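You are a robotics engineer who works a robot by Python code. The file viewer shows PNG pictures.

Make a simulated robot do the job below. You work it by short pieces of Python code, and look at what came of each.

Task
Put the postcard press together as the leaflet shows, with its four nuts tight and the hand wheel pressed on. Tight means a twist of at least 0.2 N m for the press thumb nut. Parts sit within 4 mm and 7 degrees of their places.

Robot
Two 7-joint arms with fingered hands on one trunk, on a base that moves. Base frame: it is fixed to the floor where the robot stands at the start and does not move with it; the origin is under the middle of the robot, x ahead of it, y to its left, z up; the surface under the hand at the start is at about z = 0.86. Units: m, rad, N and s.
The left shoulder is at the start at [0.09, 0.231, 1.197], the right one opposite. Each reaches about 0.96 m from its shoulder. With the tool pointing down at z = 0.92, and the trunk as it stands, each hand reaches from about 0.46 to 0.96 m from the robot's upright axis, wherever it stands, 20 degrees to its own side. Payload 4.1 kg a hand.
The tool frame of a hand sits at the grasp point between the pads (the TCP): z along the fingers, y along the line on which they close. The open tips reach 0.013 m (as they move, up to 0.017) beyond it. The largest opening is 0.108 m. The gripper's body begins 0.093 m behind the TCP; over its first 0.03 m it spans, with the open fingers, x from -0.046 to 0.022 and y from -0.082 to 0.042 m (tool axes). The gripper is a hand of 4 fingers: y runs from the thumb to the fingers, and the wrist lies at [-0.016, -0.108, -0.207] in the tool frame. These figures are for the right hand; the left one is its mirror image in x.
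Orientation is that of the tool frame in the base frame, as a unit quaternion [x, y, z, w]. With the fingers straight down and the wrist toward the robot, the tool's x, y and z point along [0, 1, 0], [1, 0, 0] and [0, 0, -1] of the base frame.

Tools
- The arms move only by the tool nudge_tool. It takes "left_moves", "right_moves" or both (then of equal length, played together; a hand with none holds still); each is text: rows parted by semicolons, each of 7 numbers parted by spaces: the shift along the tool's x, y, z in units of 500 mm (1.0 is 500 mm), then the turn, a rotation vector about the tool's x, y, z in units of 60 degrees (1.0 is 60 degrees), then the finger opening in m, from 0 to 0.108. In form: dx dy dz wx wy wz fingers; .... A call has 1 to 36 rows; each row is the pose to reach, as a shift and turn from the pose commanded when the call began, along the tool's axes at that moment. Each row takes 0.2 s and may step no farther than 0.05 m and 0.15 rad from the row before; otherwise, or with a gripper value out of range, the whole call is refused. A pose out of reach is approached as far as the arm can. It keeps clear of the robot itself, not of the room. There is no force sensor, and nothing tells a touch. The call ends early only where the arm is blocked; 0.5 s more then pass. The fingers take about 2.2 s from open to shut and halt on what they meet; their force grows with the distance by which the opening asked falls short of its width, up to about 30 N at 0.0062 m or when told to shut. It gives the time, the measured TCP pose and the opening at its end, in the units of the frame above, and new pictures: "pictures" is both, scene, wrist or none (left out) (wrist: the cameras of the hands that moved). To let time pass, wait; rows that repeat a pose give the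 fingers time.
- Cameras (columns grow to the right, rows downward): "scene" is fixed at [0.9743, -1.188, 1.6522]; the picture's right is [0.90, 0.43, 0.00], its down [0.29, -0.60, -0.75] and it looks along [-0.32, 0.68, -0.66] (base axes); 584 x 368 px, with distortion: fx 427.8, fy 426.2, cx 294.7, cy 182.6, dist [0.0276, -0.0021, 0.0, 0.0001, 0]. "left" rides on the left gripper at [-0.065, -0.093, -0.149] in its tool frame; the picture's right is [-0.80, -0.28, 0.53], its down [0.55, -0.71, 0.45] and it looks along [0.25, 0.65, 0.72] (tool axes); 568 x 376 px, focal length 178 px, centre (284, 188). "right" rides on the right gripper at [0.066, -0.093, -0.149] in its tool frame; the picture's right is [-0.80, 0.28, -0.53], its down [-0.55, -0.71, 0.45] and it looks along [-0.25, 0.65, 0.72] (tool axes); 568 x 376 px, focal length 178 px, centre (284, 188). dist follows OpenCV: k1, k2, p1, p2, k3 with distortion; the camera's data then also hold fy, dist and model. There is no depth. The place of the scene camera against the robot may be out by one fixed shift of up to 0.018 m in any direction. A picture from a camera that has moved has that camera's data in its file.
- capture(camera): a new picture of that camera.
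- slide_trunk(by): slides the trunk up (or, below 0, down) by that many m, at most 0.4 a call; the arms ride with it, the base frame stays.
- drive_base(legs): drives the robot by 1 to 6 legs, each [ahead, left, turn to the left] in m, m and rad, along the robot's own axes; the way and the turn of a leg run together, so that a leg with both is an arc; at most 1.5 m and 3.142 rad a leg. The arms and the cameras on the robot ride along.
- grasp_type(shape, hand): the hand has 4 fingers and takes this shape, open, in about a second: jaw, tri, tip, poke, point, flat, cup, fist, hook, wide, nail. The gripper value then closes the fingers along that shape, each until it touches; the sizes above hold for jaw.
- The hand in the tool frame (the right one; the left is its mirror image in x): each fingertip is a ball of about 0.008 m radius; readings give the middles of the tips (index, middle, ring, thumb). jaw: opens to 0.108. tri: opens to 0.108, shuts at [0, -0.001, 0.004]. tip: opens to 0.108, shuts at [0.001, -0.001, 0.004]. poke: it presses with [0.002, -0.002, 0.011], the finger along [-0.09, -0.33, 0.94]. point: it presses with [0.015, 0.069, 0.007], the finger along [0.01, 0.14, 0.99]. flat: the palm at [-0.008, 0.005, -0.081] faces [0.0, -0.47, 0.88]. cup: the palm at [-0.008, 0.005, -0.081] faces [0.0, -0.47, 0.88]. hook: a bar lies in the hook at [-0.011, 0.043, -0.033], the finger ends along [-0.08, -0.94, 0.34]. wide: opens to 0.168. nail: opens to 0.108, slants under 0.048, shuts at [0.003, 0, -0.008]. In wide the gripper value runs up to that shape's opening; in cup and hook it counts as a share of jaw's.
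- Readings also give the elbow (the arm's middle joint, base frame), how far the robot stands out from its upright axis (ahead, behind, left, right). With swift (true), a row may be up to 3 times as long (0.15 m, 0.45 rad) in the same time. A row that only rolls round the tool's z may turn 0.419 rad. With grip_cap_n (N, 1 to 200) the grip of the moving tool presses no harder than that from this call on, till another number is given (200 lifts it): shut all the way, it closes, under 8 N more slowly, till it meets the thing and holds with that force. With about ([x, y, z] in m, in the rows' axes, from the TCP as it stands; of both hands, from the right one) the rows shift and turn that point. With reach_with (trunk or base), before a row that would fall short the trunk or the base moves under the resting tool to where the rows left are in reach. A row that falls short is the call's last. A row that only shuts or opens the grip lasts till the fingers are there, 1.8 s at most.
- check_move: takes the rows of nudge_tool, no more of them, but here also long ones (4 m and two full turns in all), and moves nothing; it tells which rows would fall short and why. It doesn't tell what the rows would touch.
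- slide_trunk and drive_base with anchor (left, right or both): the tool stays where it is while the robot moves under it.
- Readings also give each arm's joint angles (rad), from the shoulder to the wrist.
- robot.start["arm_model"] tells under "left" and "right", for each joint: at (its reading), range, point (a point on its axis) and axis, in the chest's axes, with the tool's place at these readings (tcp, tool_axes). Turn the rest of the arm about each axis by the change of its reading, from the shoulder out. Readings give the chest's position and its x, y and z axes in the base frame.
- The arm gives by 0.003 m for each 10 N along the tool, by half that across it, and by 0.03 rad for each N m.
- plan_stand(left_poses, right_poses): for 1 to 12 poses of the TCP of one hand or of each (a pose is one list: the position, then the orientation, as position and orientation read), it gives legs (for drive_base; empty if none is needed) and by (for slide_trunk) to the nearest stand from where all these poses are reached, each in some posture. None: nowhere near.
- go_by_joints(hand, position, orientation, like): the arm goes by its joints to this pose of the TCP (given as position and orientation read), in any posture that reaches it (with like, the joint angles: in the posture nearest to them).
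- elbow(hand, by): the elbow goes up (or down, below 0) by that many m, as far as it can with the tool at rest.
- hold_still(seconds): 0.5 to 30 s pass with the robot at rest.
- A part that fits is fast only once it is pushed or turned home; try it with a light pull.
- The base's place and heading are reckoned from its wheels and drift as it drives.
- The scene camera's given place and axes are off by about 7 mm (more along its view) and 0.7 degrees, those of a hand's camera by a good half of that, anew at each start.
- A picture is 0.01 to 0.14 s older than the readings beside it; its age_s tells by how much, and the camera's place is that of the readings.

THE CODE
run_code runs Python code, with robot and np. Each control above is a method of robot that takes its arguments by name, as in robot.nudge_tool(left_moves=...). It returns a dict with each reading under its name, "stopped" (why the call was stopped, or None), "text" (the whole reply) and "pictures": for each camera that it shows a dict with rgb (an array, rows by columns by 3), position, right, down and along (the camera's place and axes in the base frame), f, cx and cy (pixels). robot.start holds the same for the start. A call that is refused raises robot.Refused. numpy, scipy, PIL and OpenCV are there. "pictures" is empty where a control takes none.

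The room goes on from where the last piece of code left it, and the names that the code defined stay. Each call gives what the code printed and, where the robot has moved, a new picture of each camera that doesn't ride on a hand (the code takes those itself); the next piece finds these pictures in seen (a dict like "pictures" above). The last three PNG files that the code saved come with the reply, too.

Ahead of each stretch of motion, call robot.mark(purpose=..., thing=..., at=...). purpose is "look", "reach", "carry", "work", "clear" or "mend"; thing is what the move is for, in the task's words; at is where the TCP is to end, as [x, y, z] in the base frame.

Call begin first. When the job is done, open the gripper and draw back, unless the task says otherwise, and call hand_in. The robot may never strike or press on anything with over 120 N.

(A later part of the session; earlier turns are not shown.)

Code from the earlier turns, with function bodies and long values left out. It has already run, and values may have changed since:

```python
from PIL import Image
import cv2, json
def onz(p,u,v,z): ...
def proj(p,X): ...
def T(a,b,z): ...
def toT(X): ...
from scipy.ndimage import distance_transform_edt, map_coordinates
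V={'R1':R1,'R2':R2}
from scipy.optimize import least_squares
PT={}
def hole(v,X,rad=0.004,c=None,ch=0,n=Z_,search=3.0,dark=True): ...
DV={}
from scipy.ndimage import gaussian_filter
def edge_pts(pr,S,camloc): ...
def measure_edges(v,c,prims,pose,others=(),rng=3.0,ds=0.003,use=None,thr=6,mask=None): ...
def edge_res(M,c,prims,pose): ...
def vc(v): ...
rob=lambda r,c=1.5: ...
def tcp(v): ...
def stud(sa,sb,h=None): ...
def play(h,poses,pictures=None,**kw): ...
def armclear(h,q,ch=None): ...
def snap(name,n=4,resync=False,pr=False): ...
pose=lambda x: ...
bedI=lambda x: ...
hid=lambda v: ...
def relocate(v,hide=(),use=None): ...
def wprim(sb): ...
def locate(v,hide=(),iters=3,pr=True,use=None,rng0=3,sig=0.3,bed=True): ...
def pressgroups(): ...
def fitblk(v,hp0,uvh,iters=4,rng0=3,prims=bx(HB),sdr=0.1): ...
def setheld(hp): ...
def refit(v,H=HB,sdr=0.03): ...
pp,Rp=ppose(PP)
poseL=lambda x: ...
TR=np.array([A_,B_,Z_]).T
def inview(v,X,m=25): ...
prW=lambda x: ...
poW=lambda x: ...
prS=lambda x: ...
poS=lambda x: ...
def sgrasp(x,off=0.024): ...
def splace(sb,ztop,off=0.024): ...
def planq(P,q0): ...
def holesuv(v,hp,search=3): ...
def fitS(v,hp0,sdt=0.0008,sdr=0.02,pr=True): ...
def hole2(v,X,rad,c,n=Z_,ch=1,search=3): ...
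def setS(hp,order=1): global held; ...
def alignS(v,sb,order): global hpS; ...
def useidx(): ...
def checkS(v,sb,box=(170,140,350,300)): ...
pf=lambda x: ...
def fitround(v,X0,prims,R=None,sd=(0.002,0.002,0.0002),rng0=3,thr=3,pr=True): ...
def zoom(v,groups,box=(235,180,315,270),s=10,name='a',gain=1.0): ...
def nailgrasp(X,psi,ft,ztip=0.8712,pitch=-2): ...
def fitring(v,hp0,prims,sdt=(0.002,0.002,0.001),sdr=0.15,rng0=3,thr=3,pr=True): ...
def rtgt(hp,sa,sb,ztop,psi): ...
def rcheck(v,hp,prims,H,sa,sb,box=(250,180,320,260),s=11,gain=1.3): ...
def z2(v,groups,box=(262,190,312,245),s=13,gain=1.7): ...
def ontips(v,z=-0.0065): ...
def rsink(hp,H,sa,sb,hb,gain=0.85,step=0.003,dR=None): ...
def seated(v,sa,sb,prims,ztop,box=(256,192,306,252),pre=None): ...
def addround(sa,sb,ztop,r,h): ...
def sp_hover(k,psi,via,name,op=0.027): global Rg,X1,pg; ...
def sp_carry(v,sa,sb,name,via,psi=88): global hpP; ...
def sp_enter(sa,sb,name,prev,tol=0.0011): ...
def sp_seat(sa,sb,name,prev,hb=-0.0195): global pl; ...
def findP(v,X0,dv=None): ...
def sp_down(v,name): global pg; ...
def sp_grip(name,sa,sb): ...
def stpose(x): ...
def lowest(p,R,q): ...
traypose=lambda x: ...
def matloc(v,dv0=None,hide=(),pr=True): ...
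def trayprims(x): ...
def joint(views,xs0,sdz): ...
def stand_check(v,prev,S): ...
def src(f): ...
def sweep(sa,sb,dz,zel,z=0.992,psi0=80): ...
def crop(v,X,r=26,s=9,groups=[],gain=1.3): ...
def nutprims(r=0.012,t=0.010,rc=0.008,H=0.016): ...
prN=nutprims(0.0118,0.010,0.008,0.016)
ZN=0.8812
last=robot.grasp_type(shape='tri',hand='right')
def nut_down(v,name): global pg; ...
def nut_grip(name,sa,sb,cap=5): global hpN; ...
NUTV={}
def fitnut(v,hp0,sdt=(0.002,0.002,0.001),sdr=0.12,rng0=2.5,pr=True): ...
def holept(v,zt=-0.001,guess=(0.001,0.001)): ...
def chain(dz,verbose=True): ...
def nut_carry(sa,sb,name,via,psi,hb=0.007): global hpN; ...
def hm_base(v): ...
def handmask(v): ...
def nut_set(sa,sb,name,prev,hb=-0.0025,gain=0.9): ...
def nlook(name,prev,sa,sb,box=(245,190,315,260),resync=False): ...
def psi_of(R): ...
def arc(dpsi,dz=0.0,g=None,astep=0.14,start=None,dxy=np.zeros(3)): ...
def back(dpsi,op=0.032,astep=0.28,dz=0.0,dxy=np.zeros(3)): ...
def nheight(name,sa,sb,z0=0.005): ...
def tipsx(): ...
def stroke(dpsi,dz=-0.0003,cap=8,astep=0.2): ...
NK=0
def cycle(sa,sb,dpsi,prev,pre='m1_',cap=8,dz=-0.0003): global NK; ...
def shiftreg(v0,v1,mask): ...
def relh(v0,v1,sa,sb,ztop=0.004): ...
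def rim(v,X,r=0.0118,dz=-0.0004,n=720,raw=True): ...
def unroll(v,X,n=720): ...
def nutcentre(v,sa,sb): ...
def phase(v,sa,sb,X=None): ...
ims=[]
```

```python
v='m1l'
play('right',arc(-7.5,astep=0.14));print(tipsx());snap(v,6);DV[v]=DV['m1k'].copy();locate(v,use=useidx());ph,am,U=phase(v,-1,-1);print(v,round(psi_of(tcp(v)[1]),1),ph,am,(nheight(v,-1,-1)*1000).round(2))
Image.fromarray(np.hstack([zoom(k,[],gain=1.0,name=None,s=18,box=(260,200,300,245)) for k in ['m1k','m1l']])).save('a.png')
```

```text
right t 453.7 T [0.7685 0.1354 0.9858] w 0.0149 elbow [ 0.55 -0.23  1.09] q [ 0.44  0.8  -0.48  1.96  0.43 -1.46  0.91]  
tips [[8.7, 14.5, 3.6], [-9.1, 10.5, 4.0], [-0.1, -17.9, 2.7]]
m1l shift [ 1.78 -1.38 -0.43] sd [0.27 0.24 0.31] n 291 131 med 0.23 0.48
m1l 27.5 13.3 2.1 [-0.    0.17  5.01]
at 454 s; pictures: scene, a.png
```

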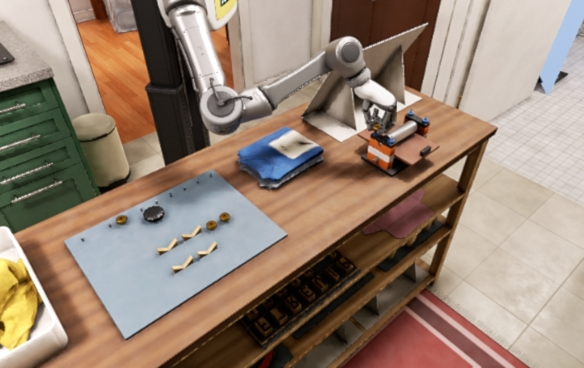

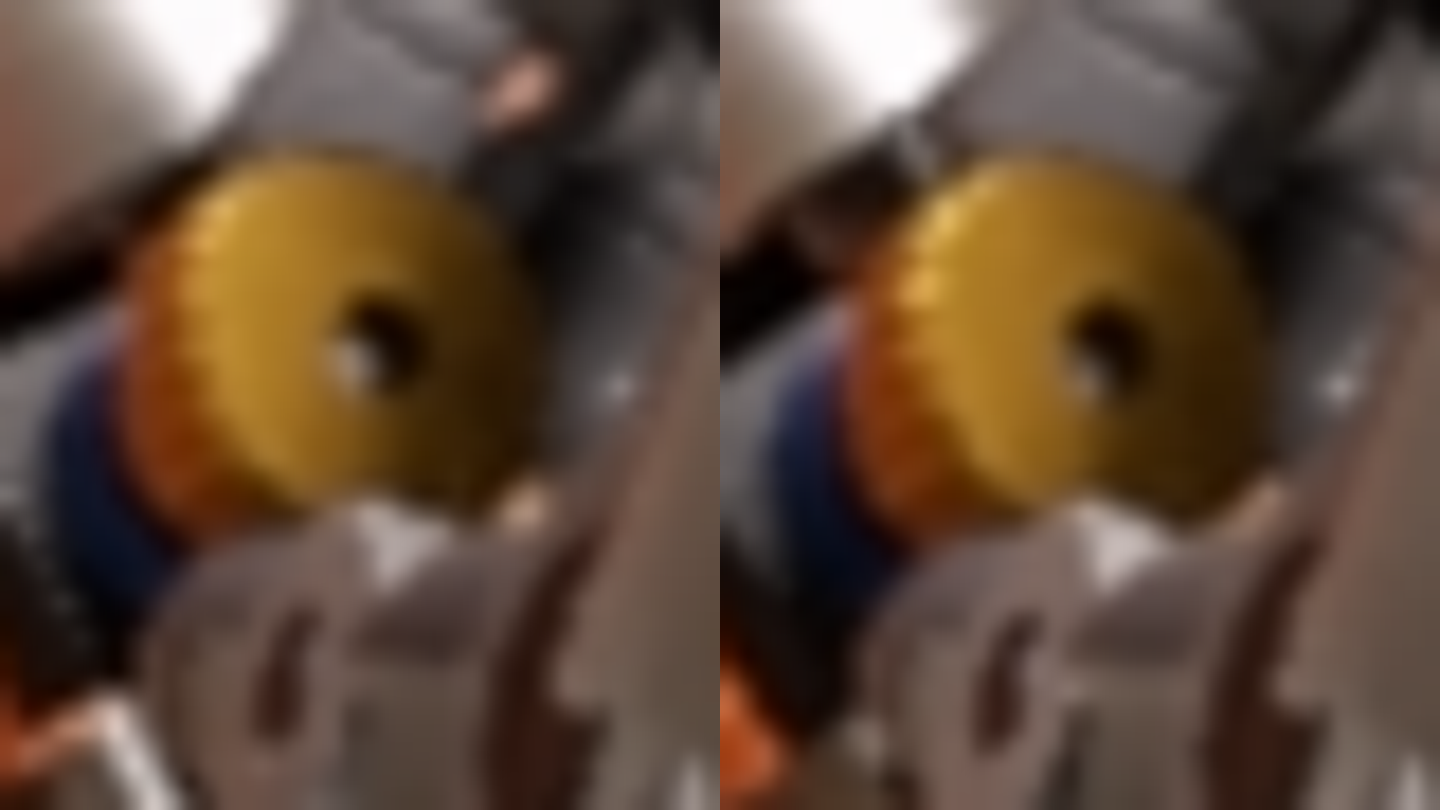

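```python
v='m1m'
play('right',arc(-7.5,astep=0.14));print(tipsx());snap(v,6);DV[v]=DV['m1f'].copy();locate(v,use=useidx());ph,am,U=phase(v,-1,-1);print(v,round(psi_of(tcp(v)[1]),1),ph,am)
for k in ['m1f','m1_1e','m1_2e','m1m']: 
    locate(k,use=useidx());print(k,(nheight(k,-1,-1)*1000).round(2),relh('m1f',k,-1,-1),relh(k,'m1m',-1,-1))
Image.fromarray(np.hstack([zoom(k,[],gain=1.5,name=None,s=16,box=(254,198,304,250)) for k in ['m1f','m1m']])).save('a.png')
```

```text
right t 454.9 T [0.7673 0.1355 0.9849] w 0.0136 elbow [ 0.55 -0.22  1.08] q [ 0.45  0.76 -0.48  1.95  0.36 -1.55  1.01]  
tips [[8.7, 14.5, 3.6], [-9.8, 9.3, 3.6], [-0.1, -17.9, 2.7]]
m1m shift [ 0.22 -1.1  -0.64] sd [0.24 0.22 0.28] n 286 137 med 0.17 0.27
m1m 20.0 6.2 1.01
m1f shift [ 0.18 -0.27 -0.08] sd [0.24 0.22 0.29] n 275 137 med 0.19 0.25
m1f [0.01 0.15 5.31] (np.float64(0.0), 0.0, np.int64(172), np.int64(63)) (np.float64(-0.31), 0.26, np.int64(172), np.int64(63))
m1_1e shift [-0.63 -0.22 -1.21] sd [0.25 0.23 0.29] n 276 138 med 0.19 0.3
m1_1e [0.01 0.17 5.12] (np.float64(-0.27), 0.13, np.int64(172), np.int64(63)) (np.float64(0.1), -0.02, np.int64(159), np.int64(72))
m1_2e shift [ 0.92 -0.63 -0.03] sd [0.25 0.23 0.3 ] n 287 137 med 0.2 0.36
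m1_2e [0.01 0.14 5.52] (np.float64(-0.27), 0.35, np.int64(172), np.int64(63)) (np.float64(0.14), -0.16, np.int64(164), np.int64(74))
m1m shift [ 0.22 -1.1  -0.64] sd [0.24 0.22 0.28] n 286 137 med 0.17 0.28
m1m [0.01 0.11 4.76] (np.float64(-0.31), 0.26, np.int64(172), np.int64(63)) (np.float64(0.0), 0.0, np.int64(151), np.int64(65))
at 455 s; pictures: scene, a.png
```

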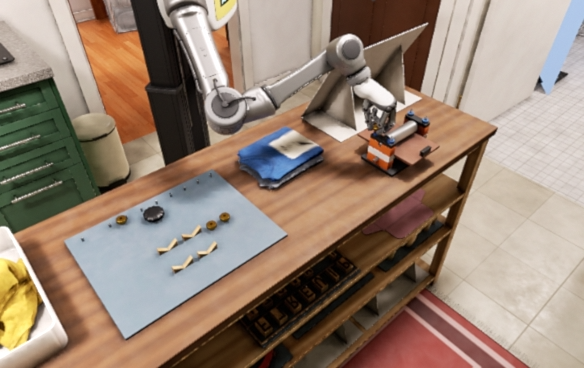

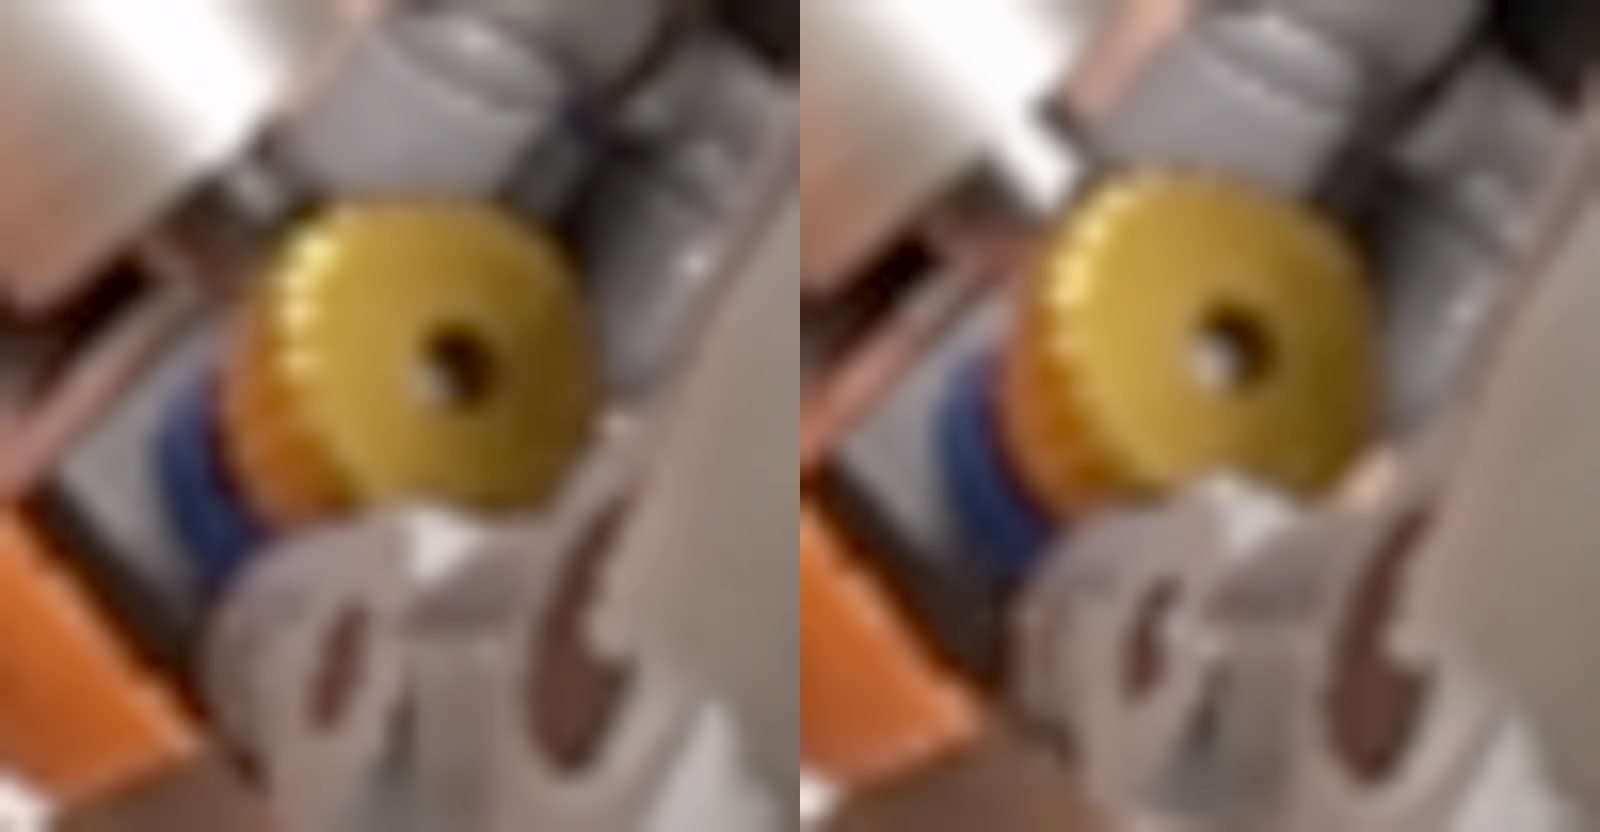

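```python
def cycle(sa,sb,dpsi,prev,pre='m1_',cap=18,dz=-0.00025,dzb=0.0,dxy=np.zeros(3)):
    """open, swing back, grip, turn; a picture at the end"""
    global NK
    NK+=1;P=back(dpsi,op=0.030,dz=dzb,dxy=dxy);p1,R1=P[-1][:2];P+=[(p1,R1,0.0),(p1,R1,0.0)]+arc(-dpsi,dz=dz,g=0.0,astep=0.22,start=(p1,R1))
    play('right',P,grip_cap_n=cap);v=pre+'%d'%NK;snap(v,6);DV[v]=DV[prev].copy();locate(v,use=useidx(),pr=False);p,R=tcp(v);ph,am,U=phase(v,sa,sb)
    print('  ',v,tipsx(),'psi',round(psi_of(R),1),'phase',ph,am,'nut',(nheight(v,sa,sb)*1000).round(2),'axis-tip',(Rp.T@(p+R@np.array([0.0018,0.0008,0])-stud(sa,sb))*1000).round(2),'DV',(toT(DV[v])*1000).round(1),'leaf',round(armclear('right',last['right_joint angles']),3));return v
v1=cycle(-1,-1,127.5,'m1m');v2=cycle(-1,-1,127.5,v1)
print(relh('m1f',v2,-1,-1),relh('m1m',v2,-1,-1))
Image.fromarray(np.hstack([zoom(k,[],gain=1.5,name=None,s=12,box=(254,190,304,250)) for k in ['m1m',v1,v2]])).save('a.png')
```

```text
right t 462.2 T [0.7668 0.1348 0.9842] w 0.0153 elbow [ 0.55 -0.22  1.09] q [ 0.46  0.8  -0.52  1.95  0.37 -1.52  1.06]  
   m1_3 tips [[9.9, 15.0, 3.7], [-9.8, 9.2, 2.3], [-0.1, -17.9, 2.7]] psi 20.0 phase 2.0 3.42 nut [0.01 0.14 4.38] axis-tip [ 1.61 -0.78  1.62] DV [ 1.  -1.1 -0.5] leaf 0.03
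right t 469.5 T [0.7665 0.1347 0.9841] w 0.0171 elbow [ 0.56 -0.23  1.1 ] q [ 0.48  0.85 -0.57  1.96  0.41 -1.5   1.11]  
   m1_4 tips [[9.1, 15.8, 4.0], [-9.8, 9.2, 2.3], [0.2, -18.6, 2.1]] psi 20.1 phase 14.7 2.23 nut [0.01 0.13 4.38] axis-tip [ 1.44 -0.92  1.49] DV [-0.1 -0.9 -1.4] leaf 0.031
(np.float64(-0.89), 0.29, np.int64(172), np.int64(63)) (np.float64(-0.73), -0.07, np.int64(151), np.int64(65))
at 470 s; pictures: scene, a.png
```

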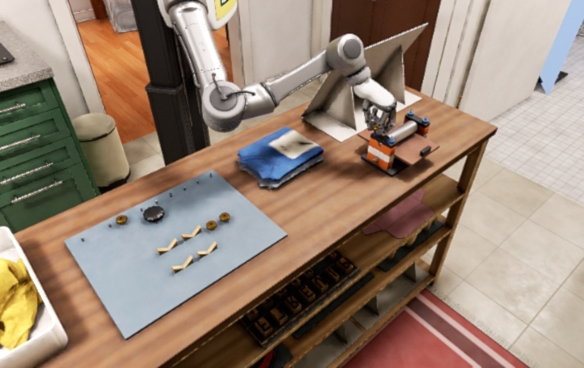

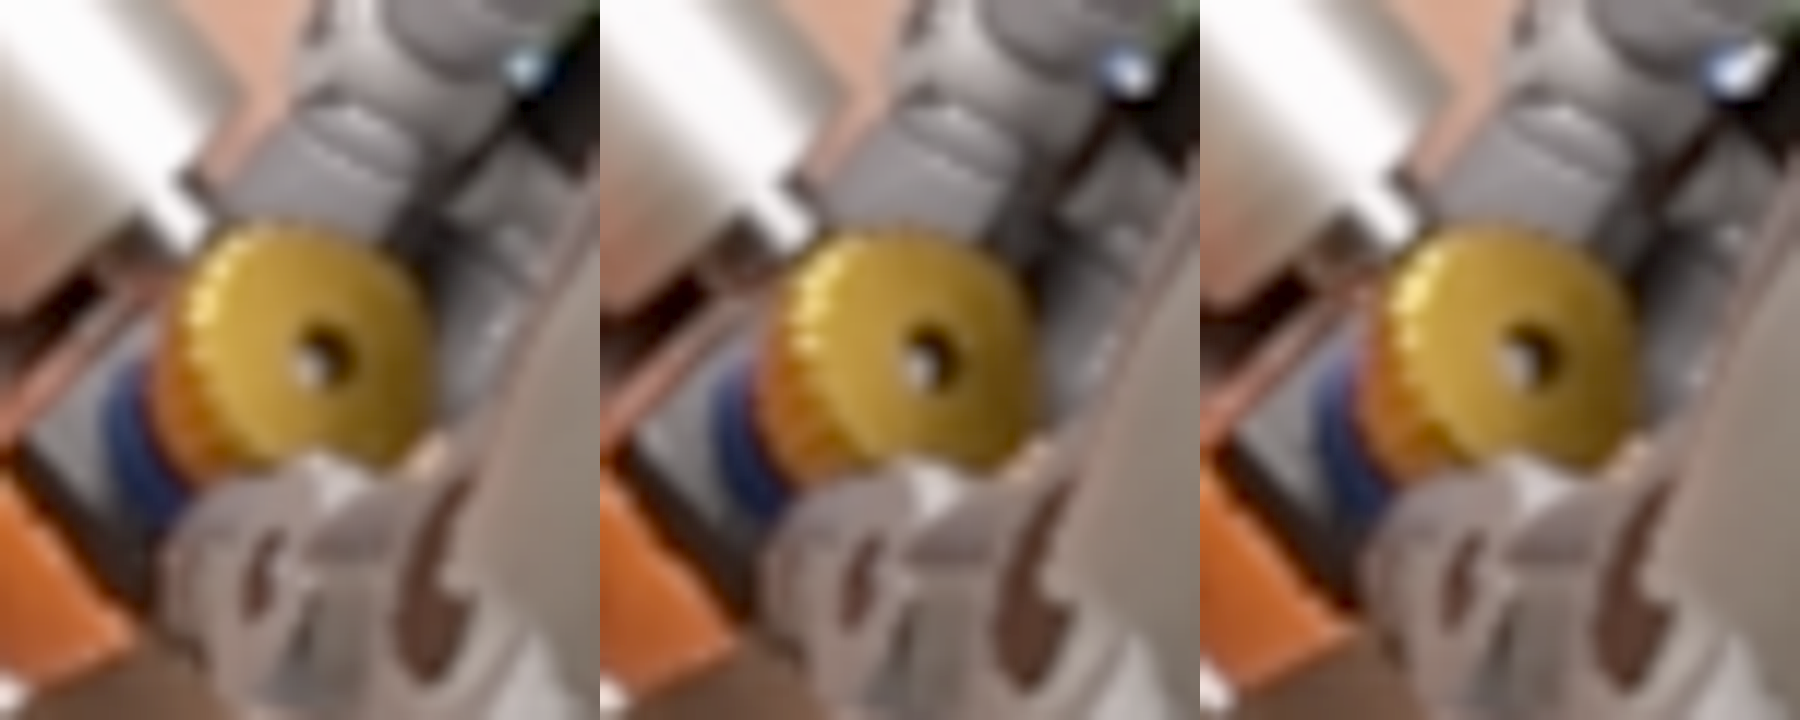

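```python
def follow(sa,sb,prev,d=7.5):
    v=prev+'t';play('right',arc(-d,astep=0.14));snap(v,6);DV[v]=DV[prev].copy();locate(v,use=useidx(),pr=False);ph,am,U=phase(v,sa,sb);p0,a0,_=phase(prev,sa,sb)
    print('  ',v,tipsx(),'phase',p0,'->',ph,'amp',a0,am,'change',round((ph-p0+11.25)%15-11.25,1),'nut',(nheight(v,sa,sb)*1000).round(2));return v
def cycle(sa,sb,dback,dpsi,prev,pre='m1_',cap=18,dz=-0.0002,dzb=0.0,dxy=np.zeros(3)):
    """open, swing back, grip, turn; a picture at the end"""
    global NK
    NK+=1;P=back(dback,op=0.030,dz=dzb,dxy=dxy);p1,R1=P[-1][:2];P+=[(p1,R1,0.0),(p1,R1,0.0)]+arc(-dpsi,dz=dz,g=0.0,astep=0.22,start=(p1,R1))
    play('right',P,grip_cap_n=cap);v=pre+'%d'%NK;snap(v,6);DV[v]=DV[prev].copy();locate(v,use=useidx(),pr=False);p,R=tcp(v);ph,am,U=phase(v,sa,sb)
    print('  ',v,tipsx(),'psi',round(psi_of(R),1),'phase',ph,am,'nut',(nheight(v,sa,sb)*1000).round(2),'axis-tip',(Rp.T@(p+R@np.array([0.0018,0.0008,0])-stud(sa,sb))*1000).round(2),'DV',(toT(DV[v])*1000).round(1),'leaf',round(armclear('right',last['right_joint angles']),3));return v
v1=cycle(-1,-1,130,122.5,'m1_4',dzb=0.0008,dxy=T(-0.0006,0.0003,0));v2=follow(-1,-1,v1)
print(relh('m1f',v2,-1,-1),relh('m1_4',v2,-1,-1))
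Image.fromarray(np.hstack([zoom(k,[],gain=1.2,name=None,s=16,box=(254,190,304,250)) for k in [v1,v2]])).save('a.png')
```

```text
right t 476.6 T [0.7689 0.1368 0.9861] w 0.0155 elbow [ 0.57 -0.25  1.12] q [ 0.49  0.92 -0.61  1.97  0.49 -1.38  1.04]  
   m1_5 tips [[9.1, 14.9, 4.6], [-9.8, 9.2, 2.3], [-1.3, -18.0, 2.4]] psi 27.6 phase 6.6 2.5 nut [-0.    0.07  3.57] axis-tip [ 1.78 -0.49  2.  ] DV [ 2.1 -0.9 -0.5] leaf 0.027
right t 477.7 T [0.7663 0.1361 0.9855] w 0.0156 elbow [ 0.57 -0.23  1.12] q [ 0.5   0.88 -0.62  1.97  0.43 -1.48  1.15]  
   m1_5t tips [[9.1, 14.9, 4.6], [-9.8, 9.2, 2.3], [0.7, -18.1, 2.0]] phase 6.6 -> 14.9 amp 2.5 3.03 change -6.7 nut [0.01 0.12 3.45]
(np.float64(-1.32), 0.46, np.int64(172), np.int64(63)) (np.float64(-0.36), 0.19, np.int64(152), np.int64(69))
at 478 s; pictures: scene, a.png
```

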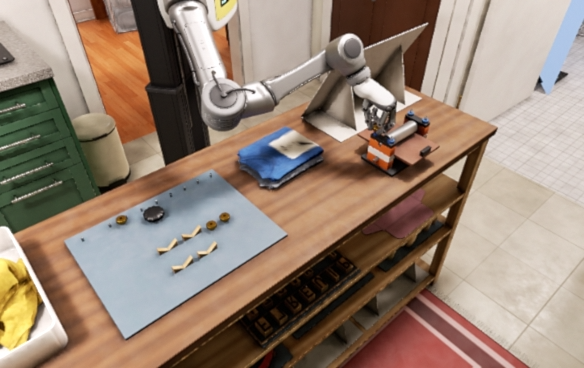

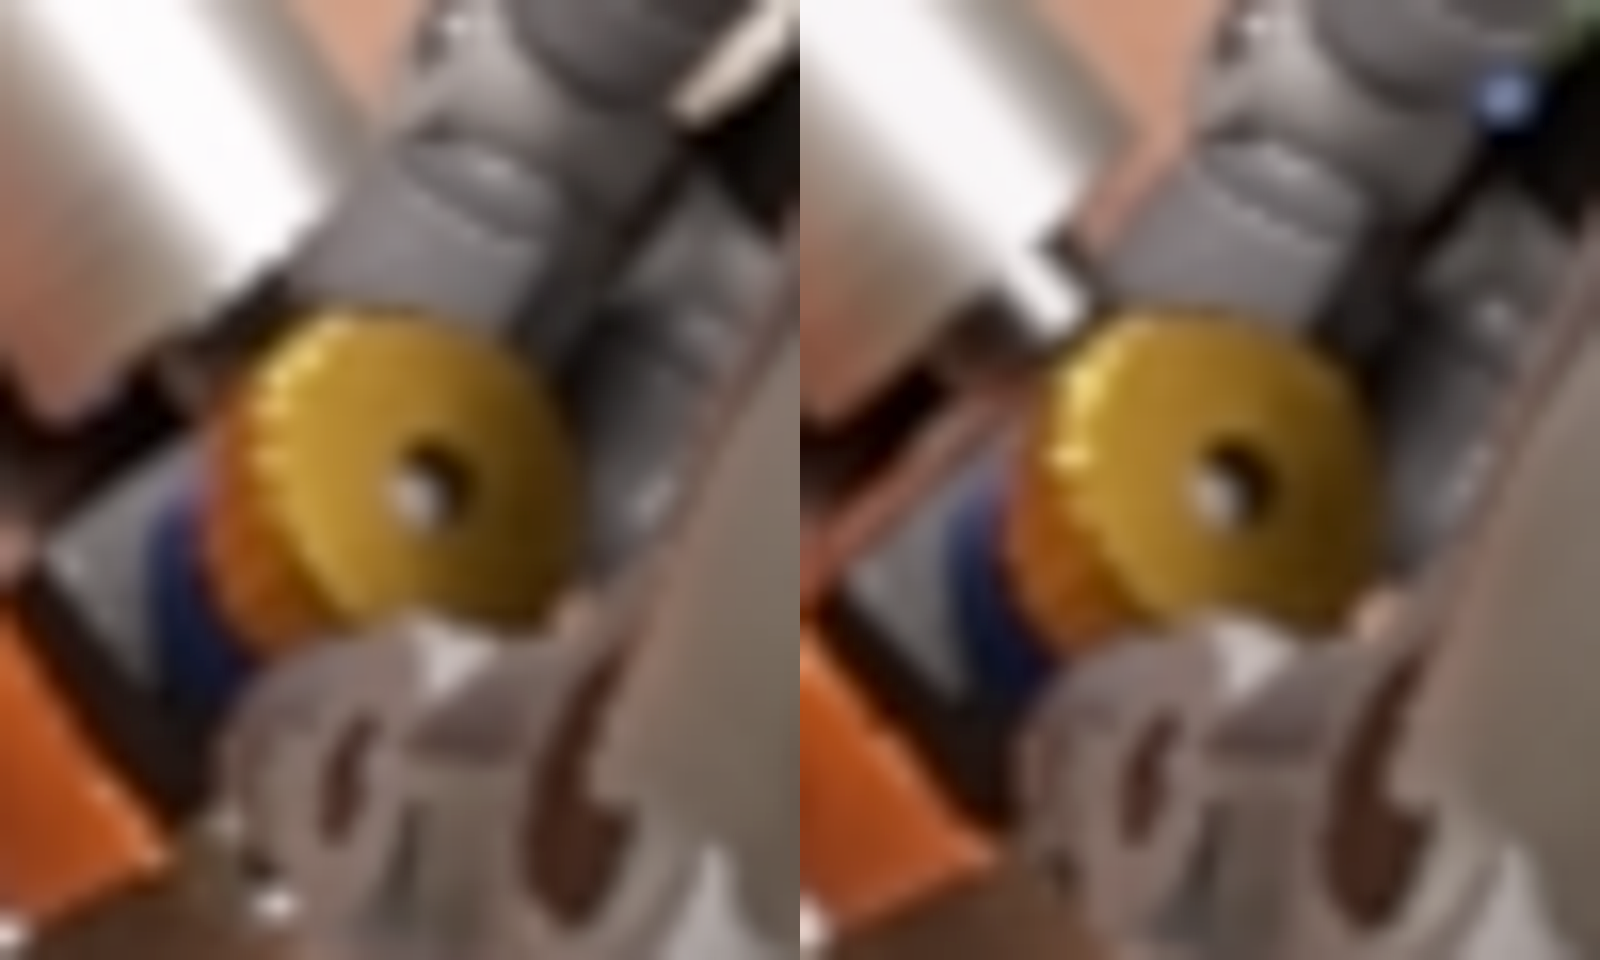

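```python
v1=cycle(-1,-1,130,122.5,'m1_5t',dxy=T(-0.0004,0.0002,0))
Image.fromarray(np.hstack([zoom(k,[],gain=1.2,name=None,s=16,box=(254,190,304,250)) for k in ['m1_5',v1]])).save('a.png')
```

```text
right t 484.6 T [0.7681 0.1359 0.984 ] w 0.0144 elbow [ 0.57 -0.25  1.13] q [ 0.51  0.95 -0.65  1.97  0.5  -1.37  1.07]  
   m1_6 tips [[9.1, 14.9, 4.6], [-8.9, 9.4, 2.9], [-0.5, -18.6, 3.1]] psi 27.7 phase 13.4 2.83 nut [-0.01  0.07  3.42] axis-tip [ 1.98 -0.88  1.3 ] DV [ 1.  -0.9  0.4] leaf 0.029
at 485 s; pictures: scene, a.png
```

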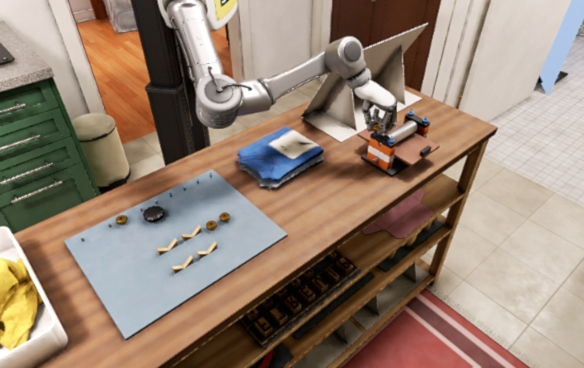

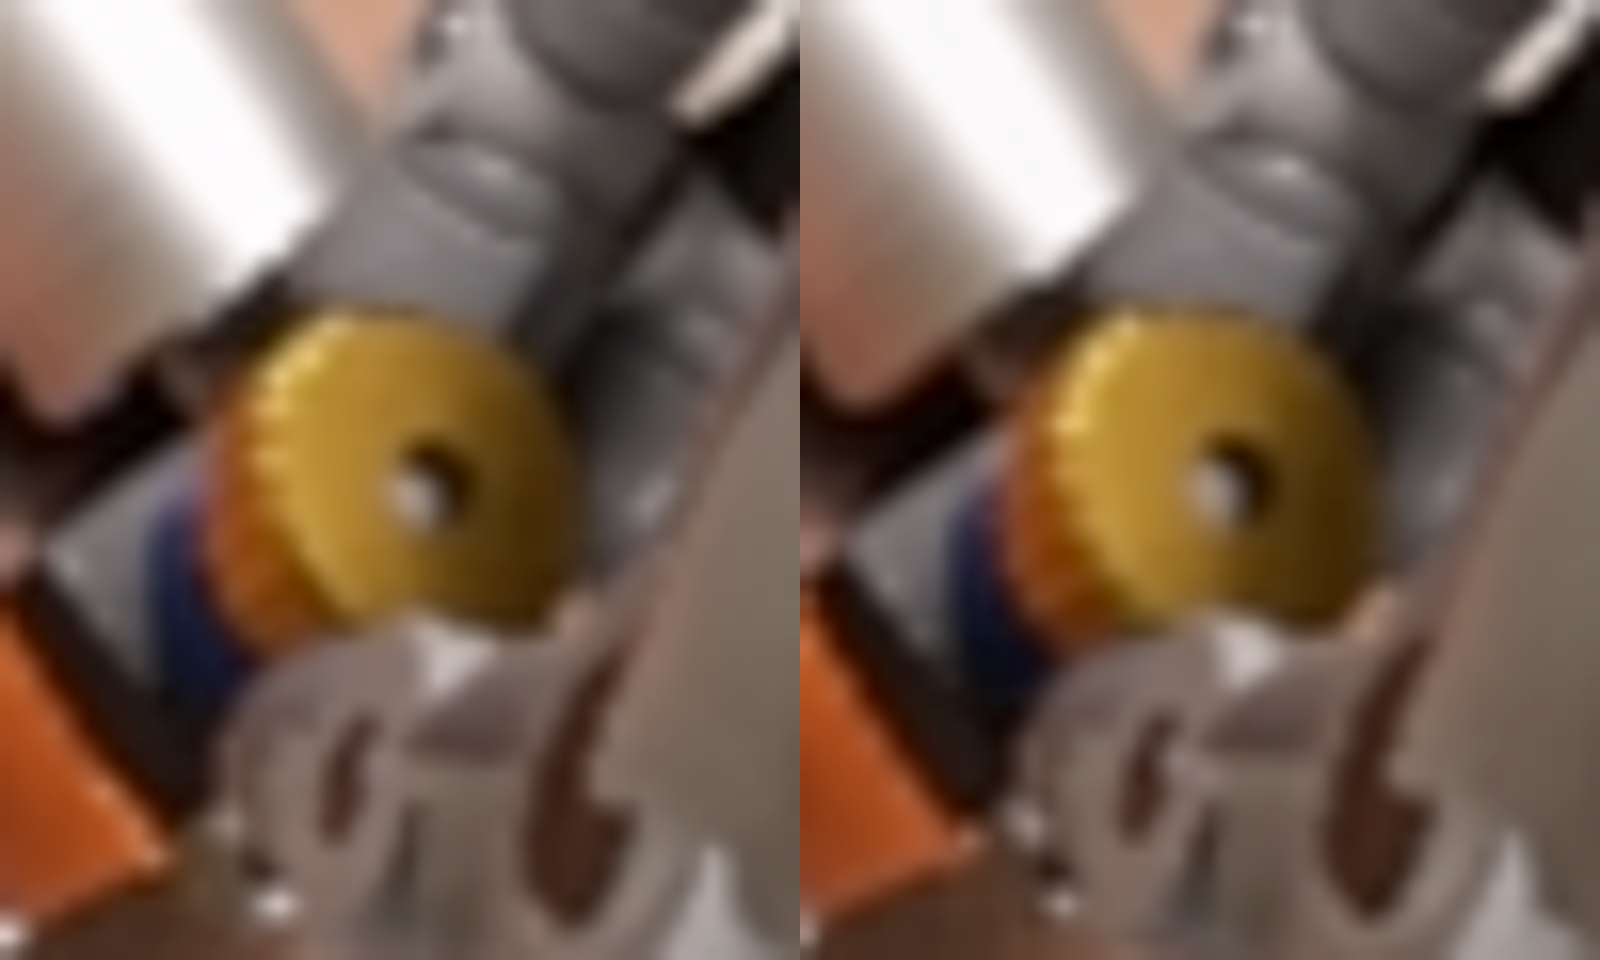

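```python
v2=follow(-1,-1,v1);print(relh('m1f',v2,-1,-1),relh('m1_5t',v2,-1,-1))
```

```text
right t 485.7 T [0.7678 0.1358 0.9842] w 0.0137 elbow [ 0.57 -0.24  1.12] q [ 0.52  0.91 -0.65  1.96  0.44 -1.47  1.18]  
   m1_6t tips [[9.1, 14.9, 4.6], [-9.5, 9.3, 4.0], [-0.9, -19.5, 2.8]] phase 13.4 -> 2.6 amp 2.83 3.51 change -10.8 nut [0.01 0.1  3.11]
(np.float64(-1.3), 0.39, np.int64(172), np.int64(63)) (np.float64(0.19), -0.24, np.int64(112), np.int64(64))
at 486 s; pictures: scene
```

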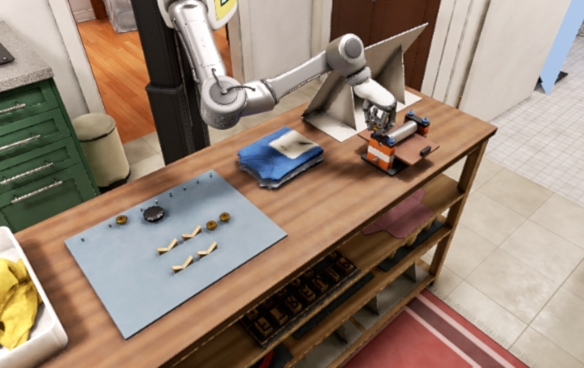

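```python
def teeth(vs,box=(266,205,286,230),s=24):
    ims=[]
    for k in vs:
        a=V[k]['rgb'][box[1]:box[3],box[0]:box[2]].astype(np.uint8);ims.append(np.array(Image.fromarray(a).resize(((box[2]-box[0])*s,(box[3]-box[1])*s),Image.LANCZOS)))
    Image.fromarray(np.hstack(ims)).save('a.png')
teeth(['m1_5','m1_5t','m1_6','m1_6t'],s=22)
for k in ['m1_5','m1_5t','m1_6','m1_6t']: print(proj(vc(k),nutcentre(k,-1,-1)).round(2))
```

```text
[280.61 219.6 ]
[280.83 219.53]
[280.54 219.31]
[280.8  219.89]
at 486 s; pictures: a.png
```

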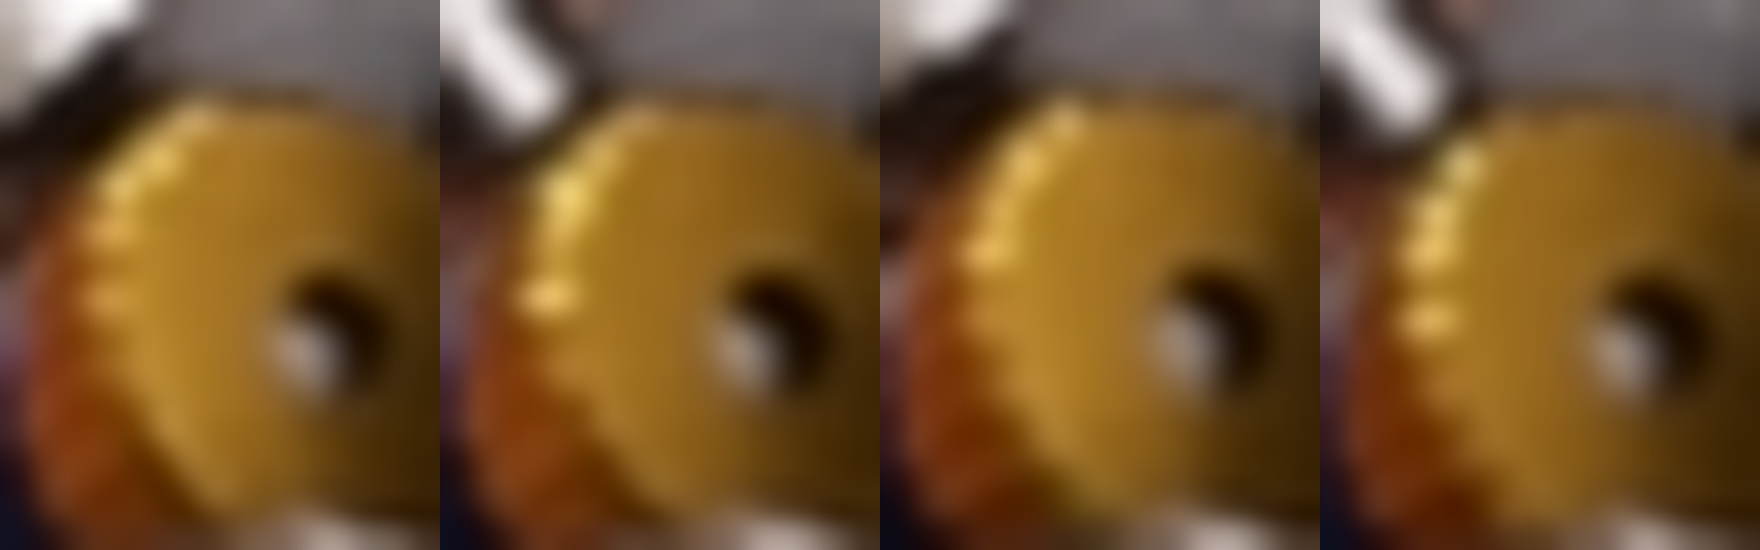

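```python
def follow(sa,sb,prev,d=7.5):
    v=prev+'t';play('right',arc(-d,astep=0.14));snap(v,6);DV[v]=DV[prev].copy();locate(v,use=useidx(),pr=False)
    X=nutcentre(prev,sa,sb);p0_,R0_=tcp(prev);p1_,R1_=tcp(v);hx=R0_.T@(X-p0_)
    m=np.zeros((376,568),np.uint8);u=proj(vc(prev),X);cv2.circle(m,(int(round(u[0])),int(round(u[1]))),6,1,-1);sh=shiftreg(prev,v,m)
    X2=onz(vc(v),*(u+sh),(p1_+R1_@hx)[2])
    p0,a0,_=phase(prev,sa,sb,X);ph,am,U=phase(v,sa,sb,X2)
    print('  ',v,tipsx(),'shift px',sh.round(2),'phase',p0,'->',ph,'amp',a0,am,'change',round((ph-p0+11.25)%15-11.25,1),'nut',(nheight(v,sa,sb)*1000).round(2));return v
v1=cycle(-1,-1,130,122.5,'m1_6t',dzb=0.0003);v2=follow(-1,-1,v1);print(relh('m1f',v2,-1,-1));teeth([v1,v2],box=(260,200,300,240),s=20)
```

```text
right t 492.8 T [0.7683 0.1359 0.9845] w 0.015 elbow [ 0.58 -0.26  1.14] q [ 0.53  0.98 -0.69  1.98  0.52 -1.34  1.1 ]  
   m1_7 tips [[9.8, 14.1, 3.8], [-10.1, 7.8, 2.6], [-1.0, -18.4, 1.5]] psi 27.7 phase 8.9 1.96 nut [0.   0.09 2.9 ] axis-tip [ 1.93 -0.44  1.7 ] DV [ 0.6 -0.9 -1.1] leaf 0.029
right t 493.9 T [0.7678 0.1356 0.9845] w 0.015 elbow [ 0.58 -0.24  1.14] q [ 0.55  0.94 -0.7   1.97  0.46 -1.45  1.21]  
   m1_7t tips [[9.8, 14.1, 3.8], [-9.7, 9.2, 3.1], [-1.0, -18.4, 1.5]] shift px [0.13 0.08] phase 8.9 -> 0.7 amp 1.96 2.21 change -8.2 nut [0.01 0.12 2.86]
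(np.float64(-1.82), 0.47, np.int64(172), np.int64(63))
at 494 s; pictures: scene, a.png
```

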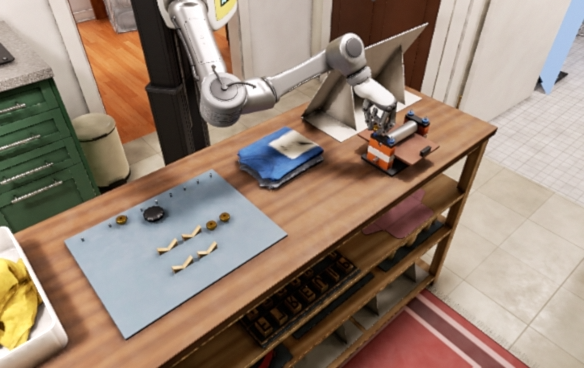

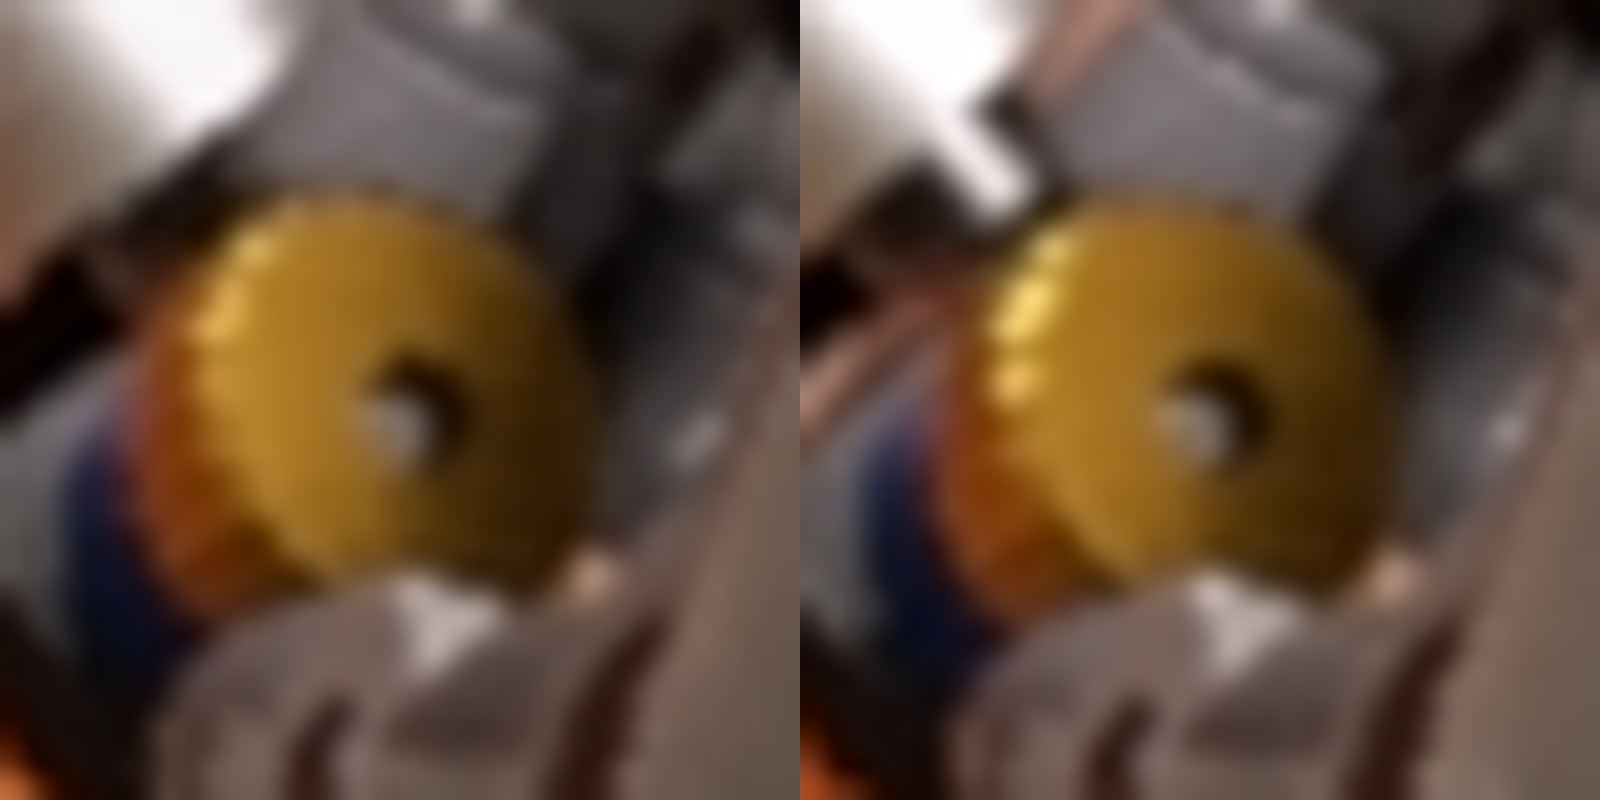

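```python
v1=cycle(-1,-1,130,122.5,'m1_7t');v2=follow(-1,-1,v1);print(relh('m1f',v2,-1,-1));teeth([v1,v2],box=(260,200,300,240),s=20)
```

```text
right t 500.8 T [0.7683 0.1358 0.9847] w 0.015 elbow [ 0.59 -0.26  1.16] q [ 0.56  1.01 -0.74  1.98  0.52 -1.33  1.14]  
   m1_8 tips [[9.8, 14.1, 4.1], [-9.7, 9.2, 3.1], [-0.6, -18.1, 2.1]] psi 27.4 phase 9.6 2.38 nut [-0.01  0.04  2.34] axis-tip [ 2.04 -0.18  1.86] DV [ 0.1 -1.1 -1.8] leaf 0.028
right t 501.9 T [0.7679 0.1354 0.9848] w 0.0155 elbow [ 0.58 -0.24  1.15] q [ 0.56  0.97 -0.74  1.98  0.47 -1.43  1.25]  
   m1_8t tips [[9.8, 14.1, 4.1], [-9.7, 9.2, 3.1], [-0.6, -18.1, 2.1]] shift px [-0.08  0.03] phase 9.6 -> 2.2 amp 2.38 3.76 change -7.4 nut [0.   0.07 2.95]
(np.float64(-1.78), 0.4, np.int64(172), np.int64(63))
at 502 s; pictures: scene, a.png
```

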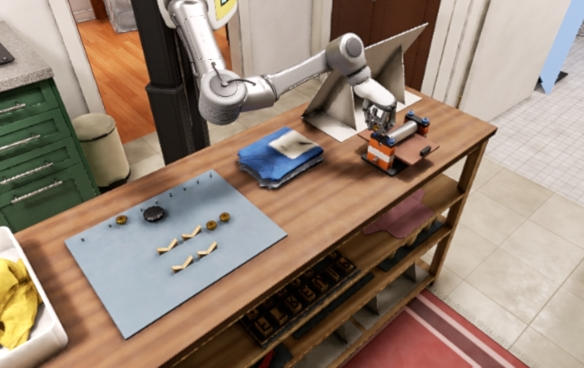

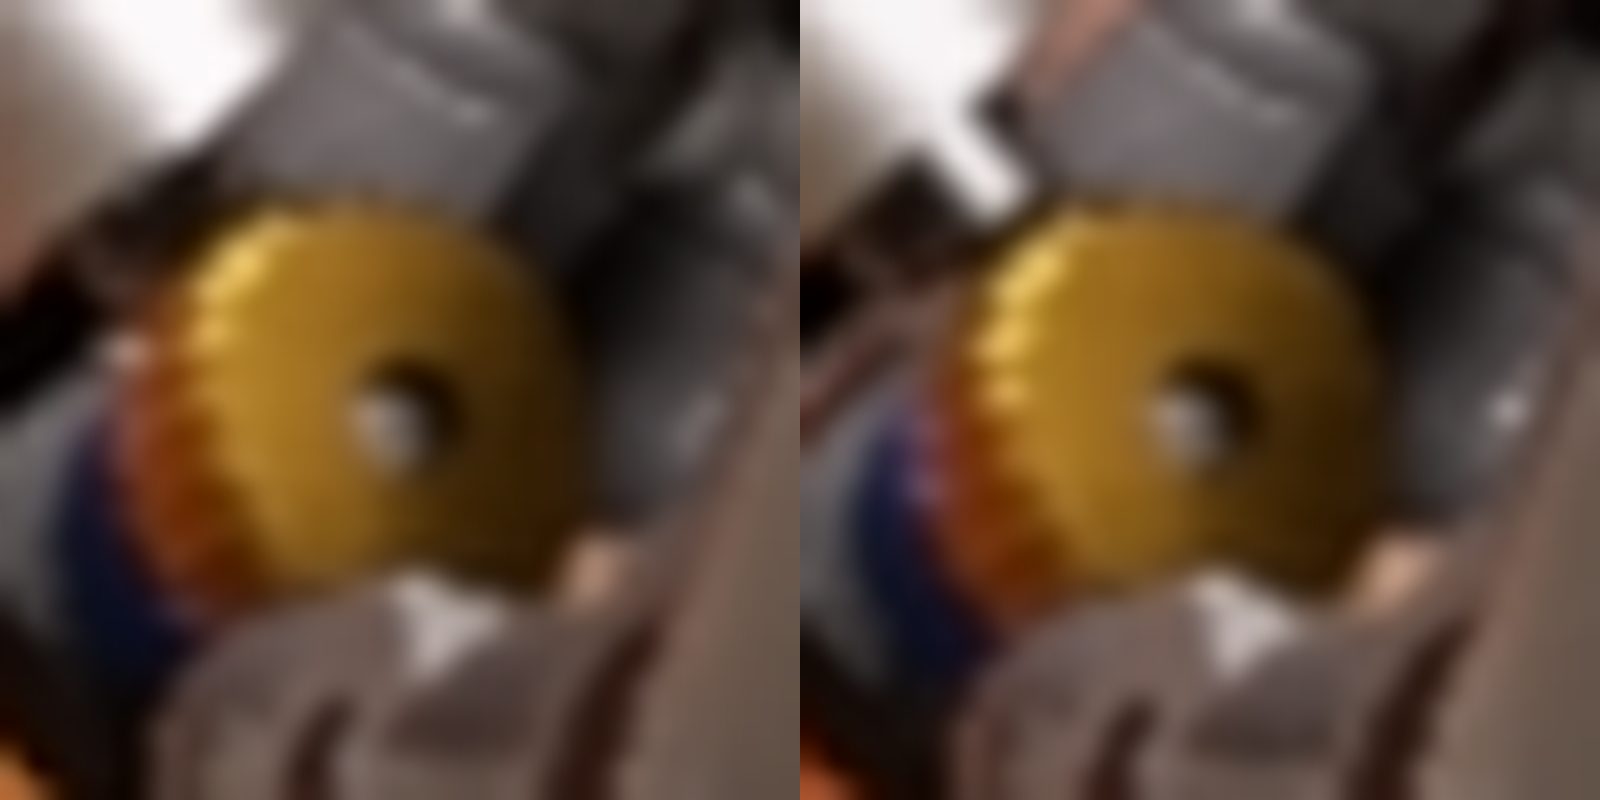

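```python
v1=cycle(-1,-1,130,122.5,'m1_8t');v2=follow(-1,-1,v1);print(relh('m1f',v2,-1,-1),relh('m1_5t',v2,-1,-1));teeth([v1,v2],box=(260,200,300,240),s=20)
```

```text
right t 509.0 T [0.7668 0.1346 0.9849] w 0.0147 elbow [ 0.59 -0.26  1.17] q [ 0.58  1.04 -0.78  1.99  0.54 -1.3   1.18]  
   m1_9 tips [[10.5, 14.5, 4.1], [-9.7, 8.7, 4.2], [-0.3, -17.9, 3.5]] psi 27.6 phase 11.4 2.76 nut [-0.01  0.11  2.67] axis-tip [ 1.95 -1.48  1.83] DV [ 1.5 -1.7 -0.3] leaf 0.029
right t 510.1 T [0.7663 0.1347 0.985 ] w 0.0146 elbow [ 0.59 -0.25  1.16] q [ 0.6   1.01 -0.8   1.98  0.49 -1.4   1.3 ]  
   m1_9t tips [[10.5, 14.5, 4.1], [-11.2, 9.6, 3.9], [-0.7, -17.7, 3.3]] shift px [0.18 0.45] phase 11.4 -> 4.9 amp 2.76 3.63 change -6.5 nut [0.   0.08 2.15]
(np.float64(-2.07), 0.39, np.int64(172), np.int64(63)) (np.float64(-0.47), -0.02, np.int64(112), np.int64(64))
at 510 s; pictures: scene, a.png
```

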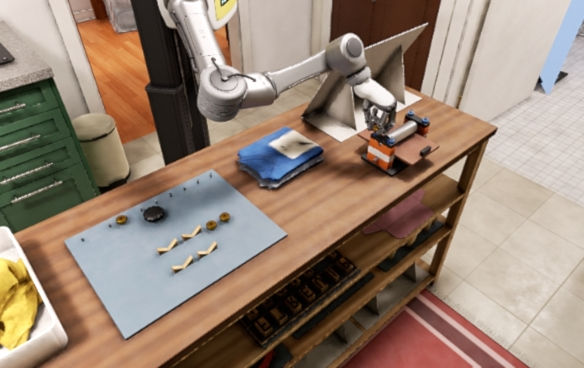

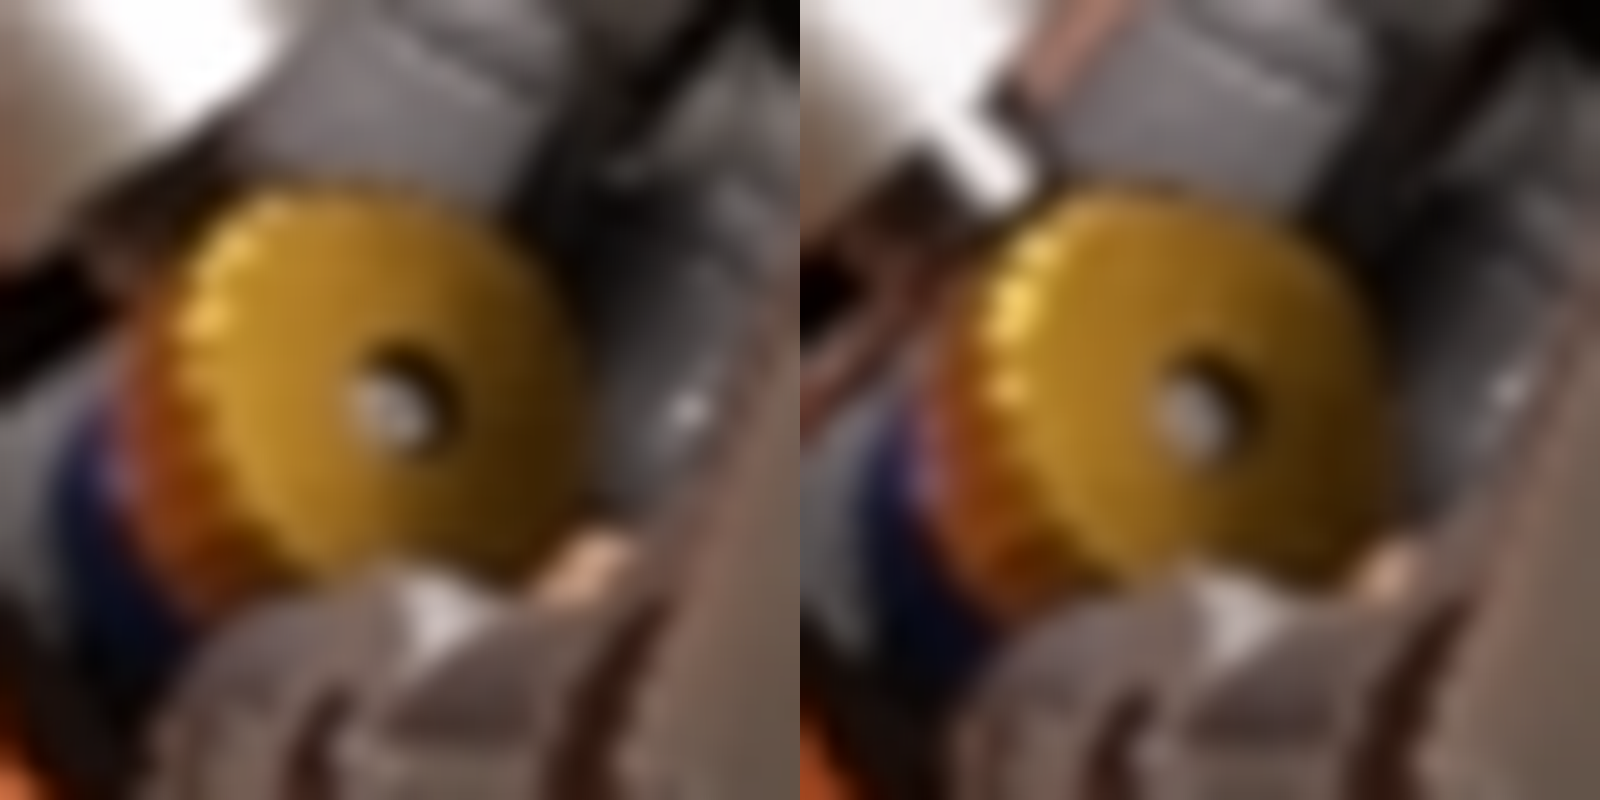

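```python
v1=cycle(-1,-1,130,122.5,'m1_9t',dxy=T(0,0.0005,0));v2=follow(-1,-1,v1);print(relh('m1f',v2,-1,-1),relh('m1_5t',v2,-1,-1));teeth([v1,v2],box=(260,200,300,240),s=20)
```

```text
right t 517.2 T [0.7696 0.1339 0.9838] w 0.0146 elbow [ 0.59 -0.26  1.18] q [ 0.6   1.07 -0.83  1.98  0.53 -1.26  1.21]  
   m1_10 tips [[8.7, 14.8, 4.3], [-9.4, 6.0, 3.4], [0.0, -17.8, 2.6]] psi 27.7 phase 13.9 2.06 nut [0.01 0.1  2.39] axis-tip [ 3.59 -2.47  1.76] DV [ 0.9 -2.  -0.8] leaf 0.03
right t 518.3 T [0.7672 0.1352 0.9852] w 0.0149 elbow [ 0.6  -0.25  1.18] q [ 0.63  1.04 -0.85  1.98  0.51 -1.38  1.33]  
   m1_10t tips [[9.2, 13.8, 3.9], [-9.1, 8.3, 3.3], [-1.2, -18.5, 2.1]] shift px [1.84 0.72] phase 13.9 -> 0.7 amp 2.06 1.89 change 1.8 nut [0.01 0.11 2.26]
(np.float64(-1.65), 0.36, np.int64(172), np.int64(63)) (np.float64(0.1), -0.33, np.int64(112), np.int64(64))
at 518 s; pictures: scene, a.png
```

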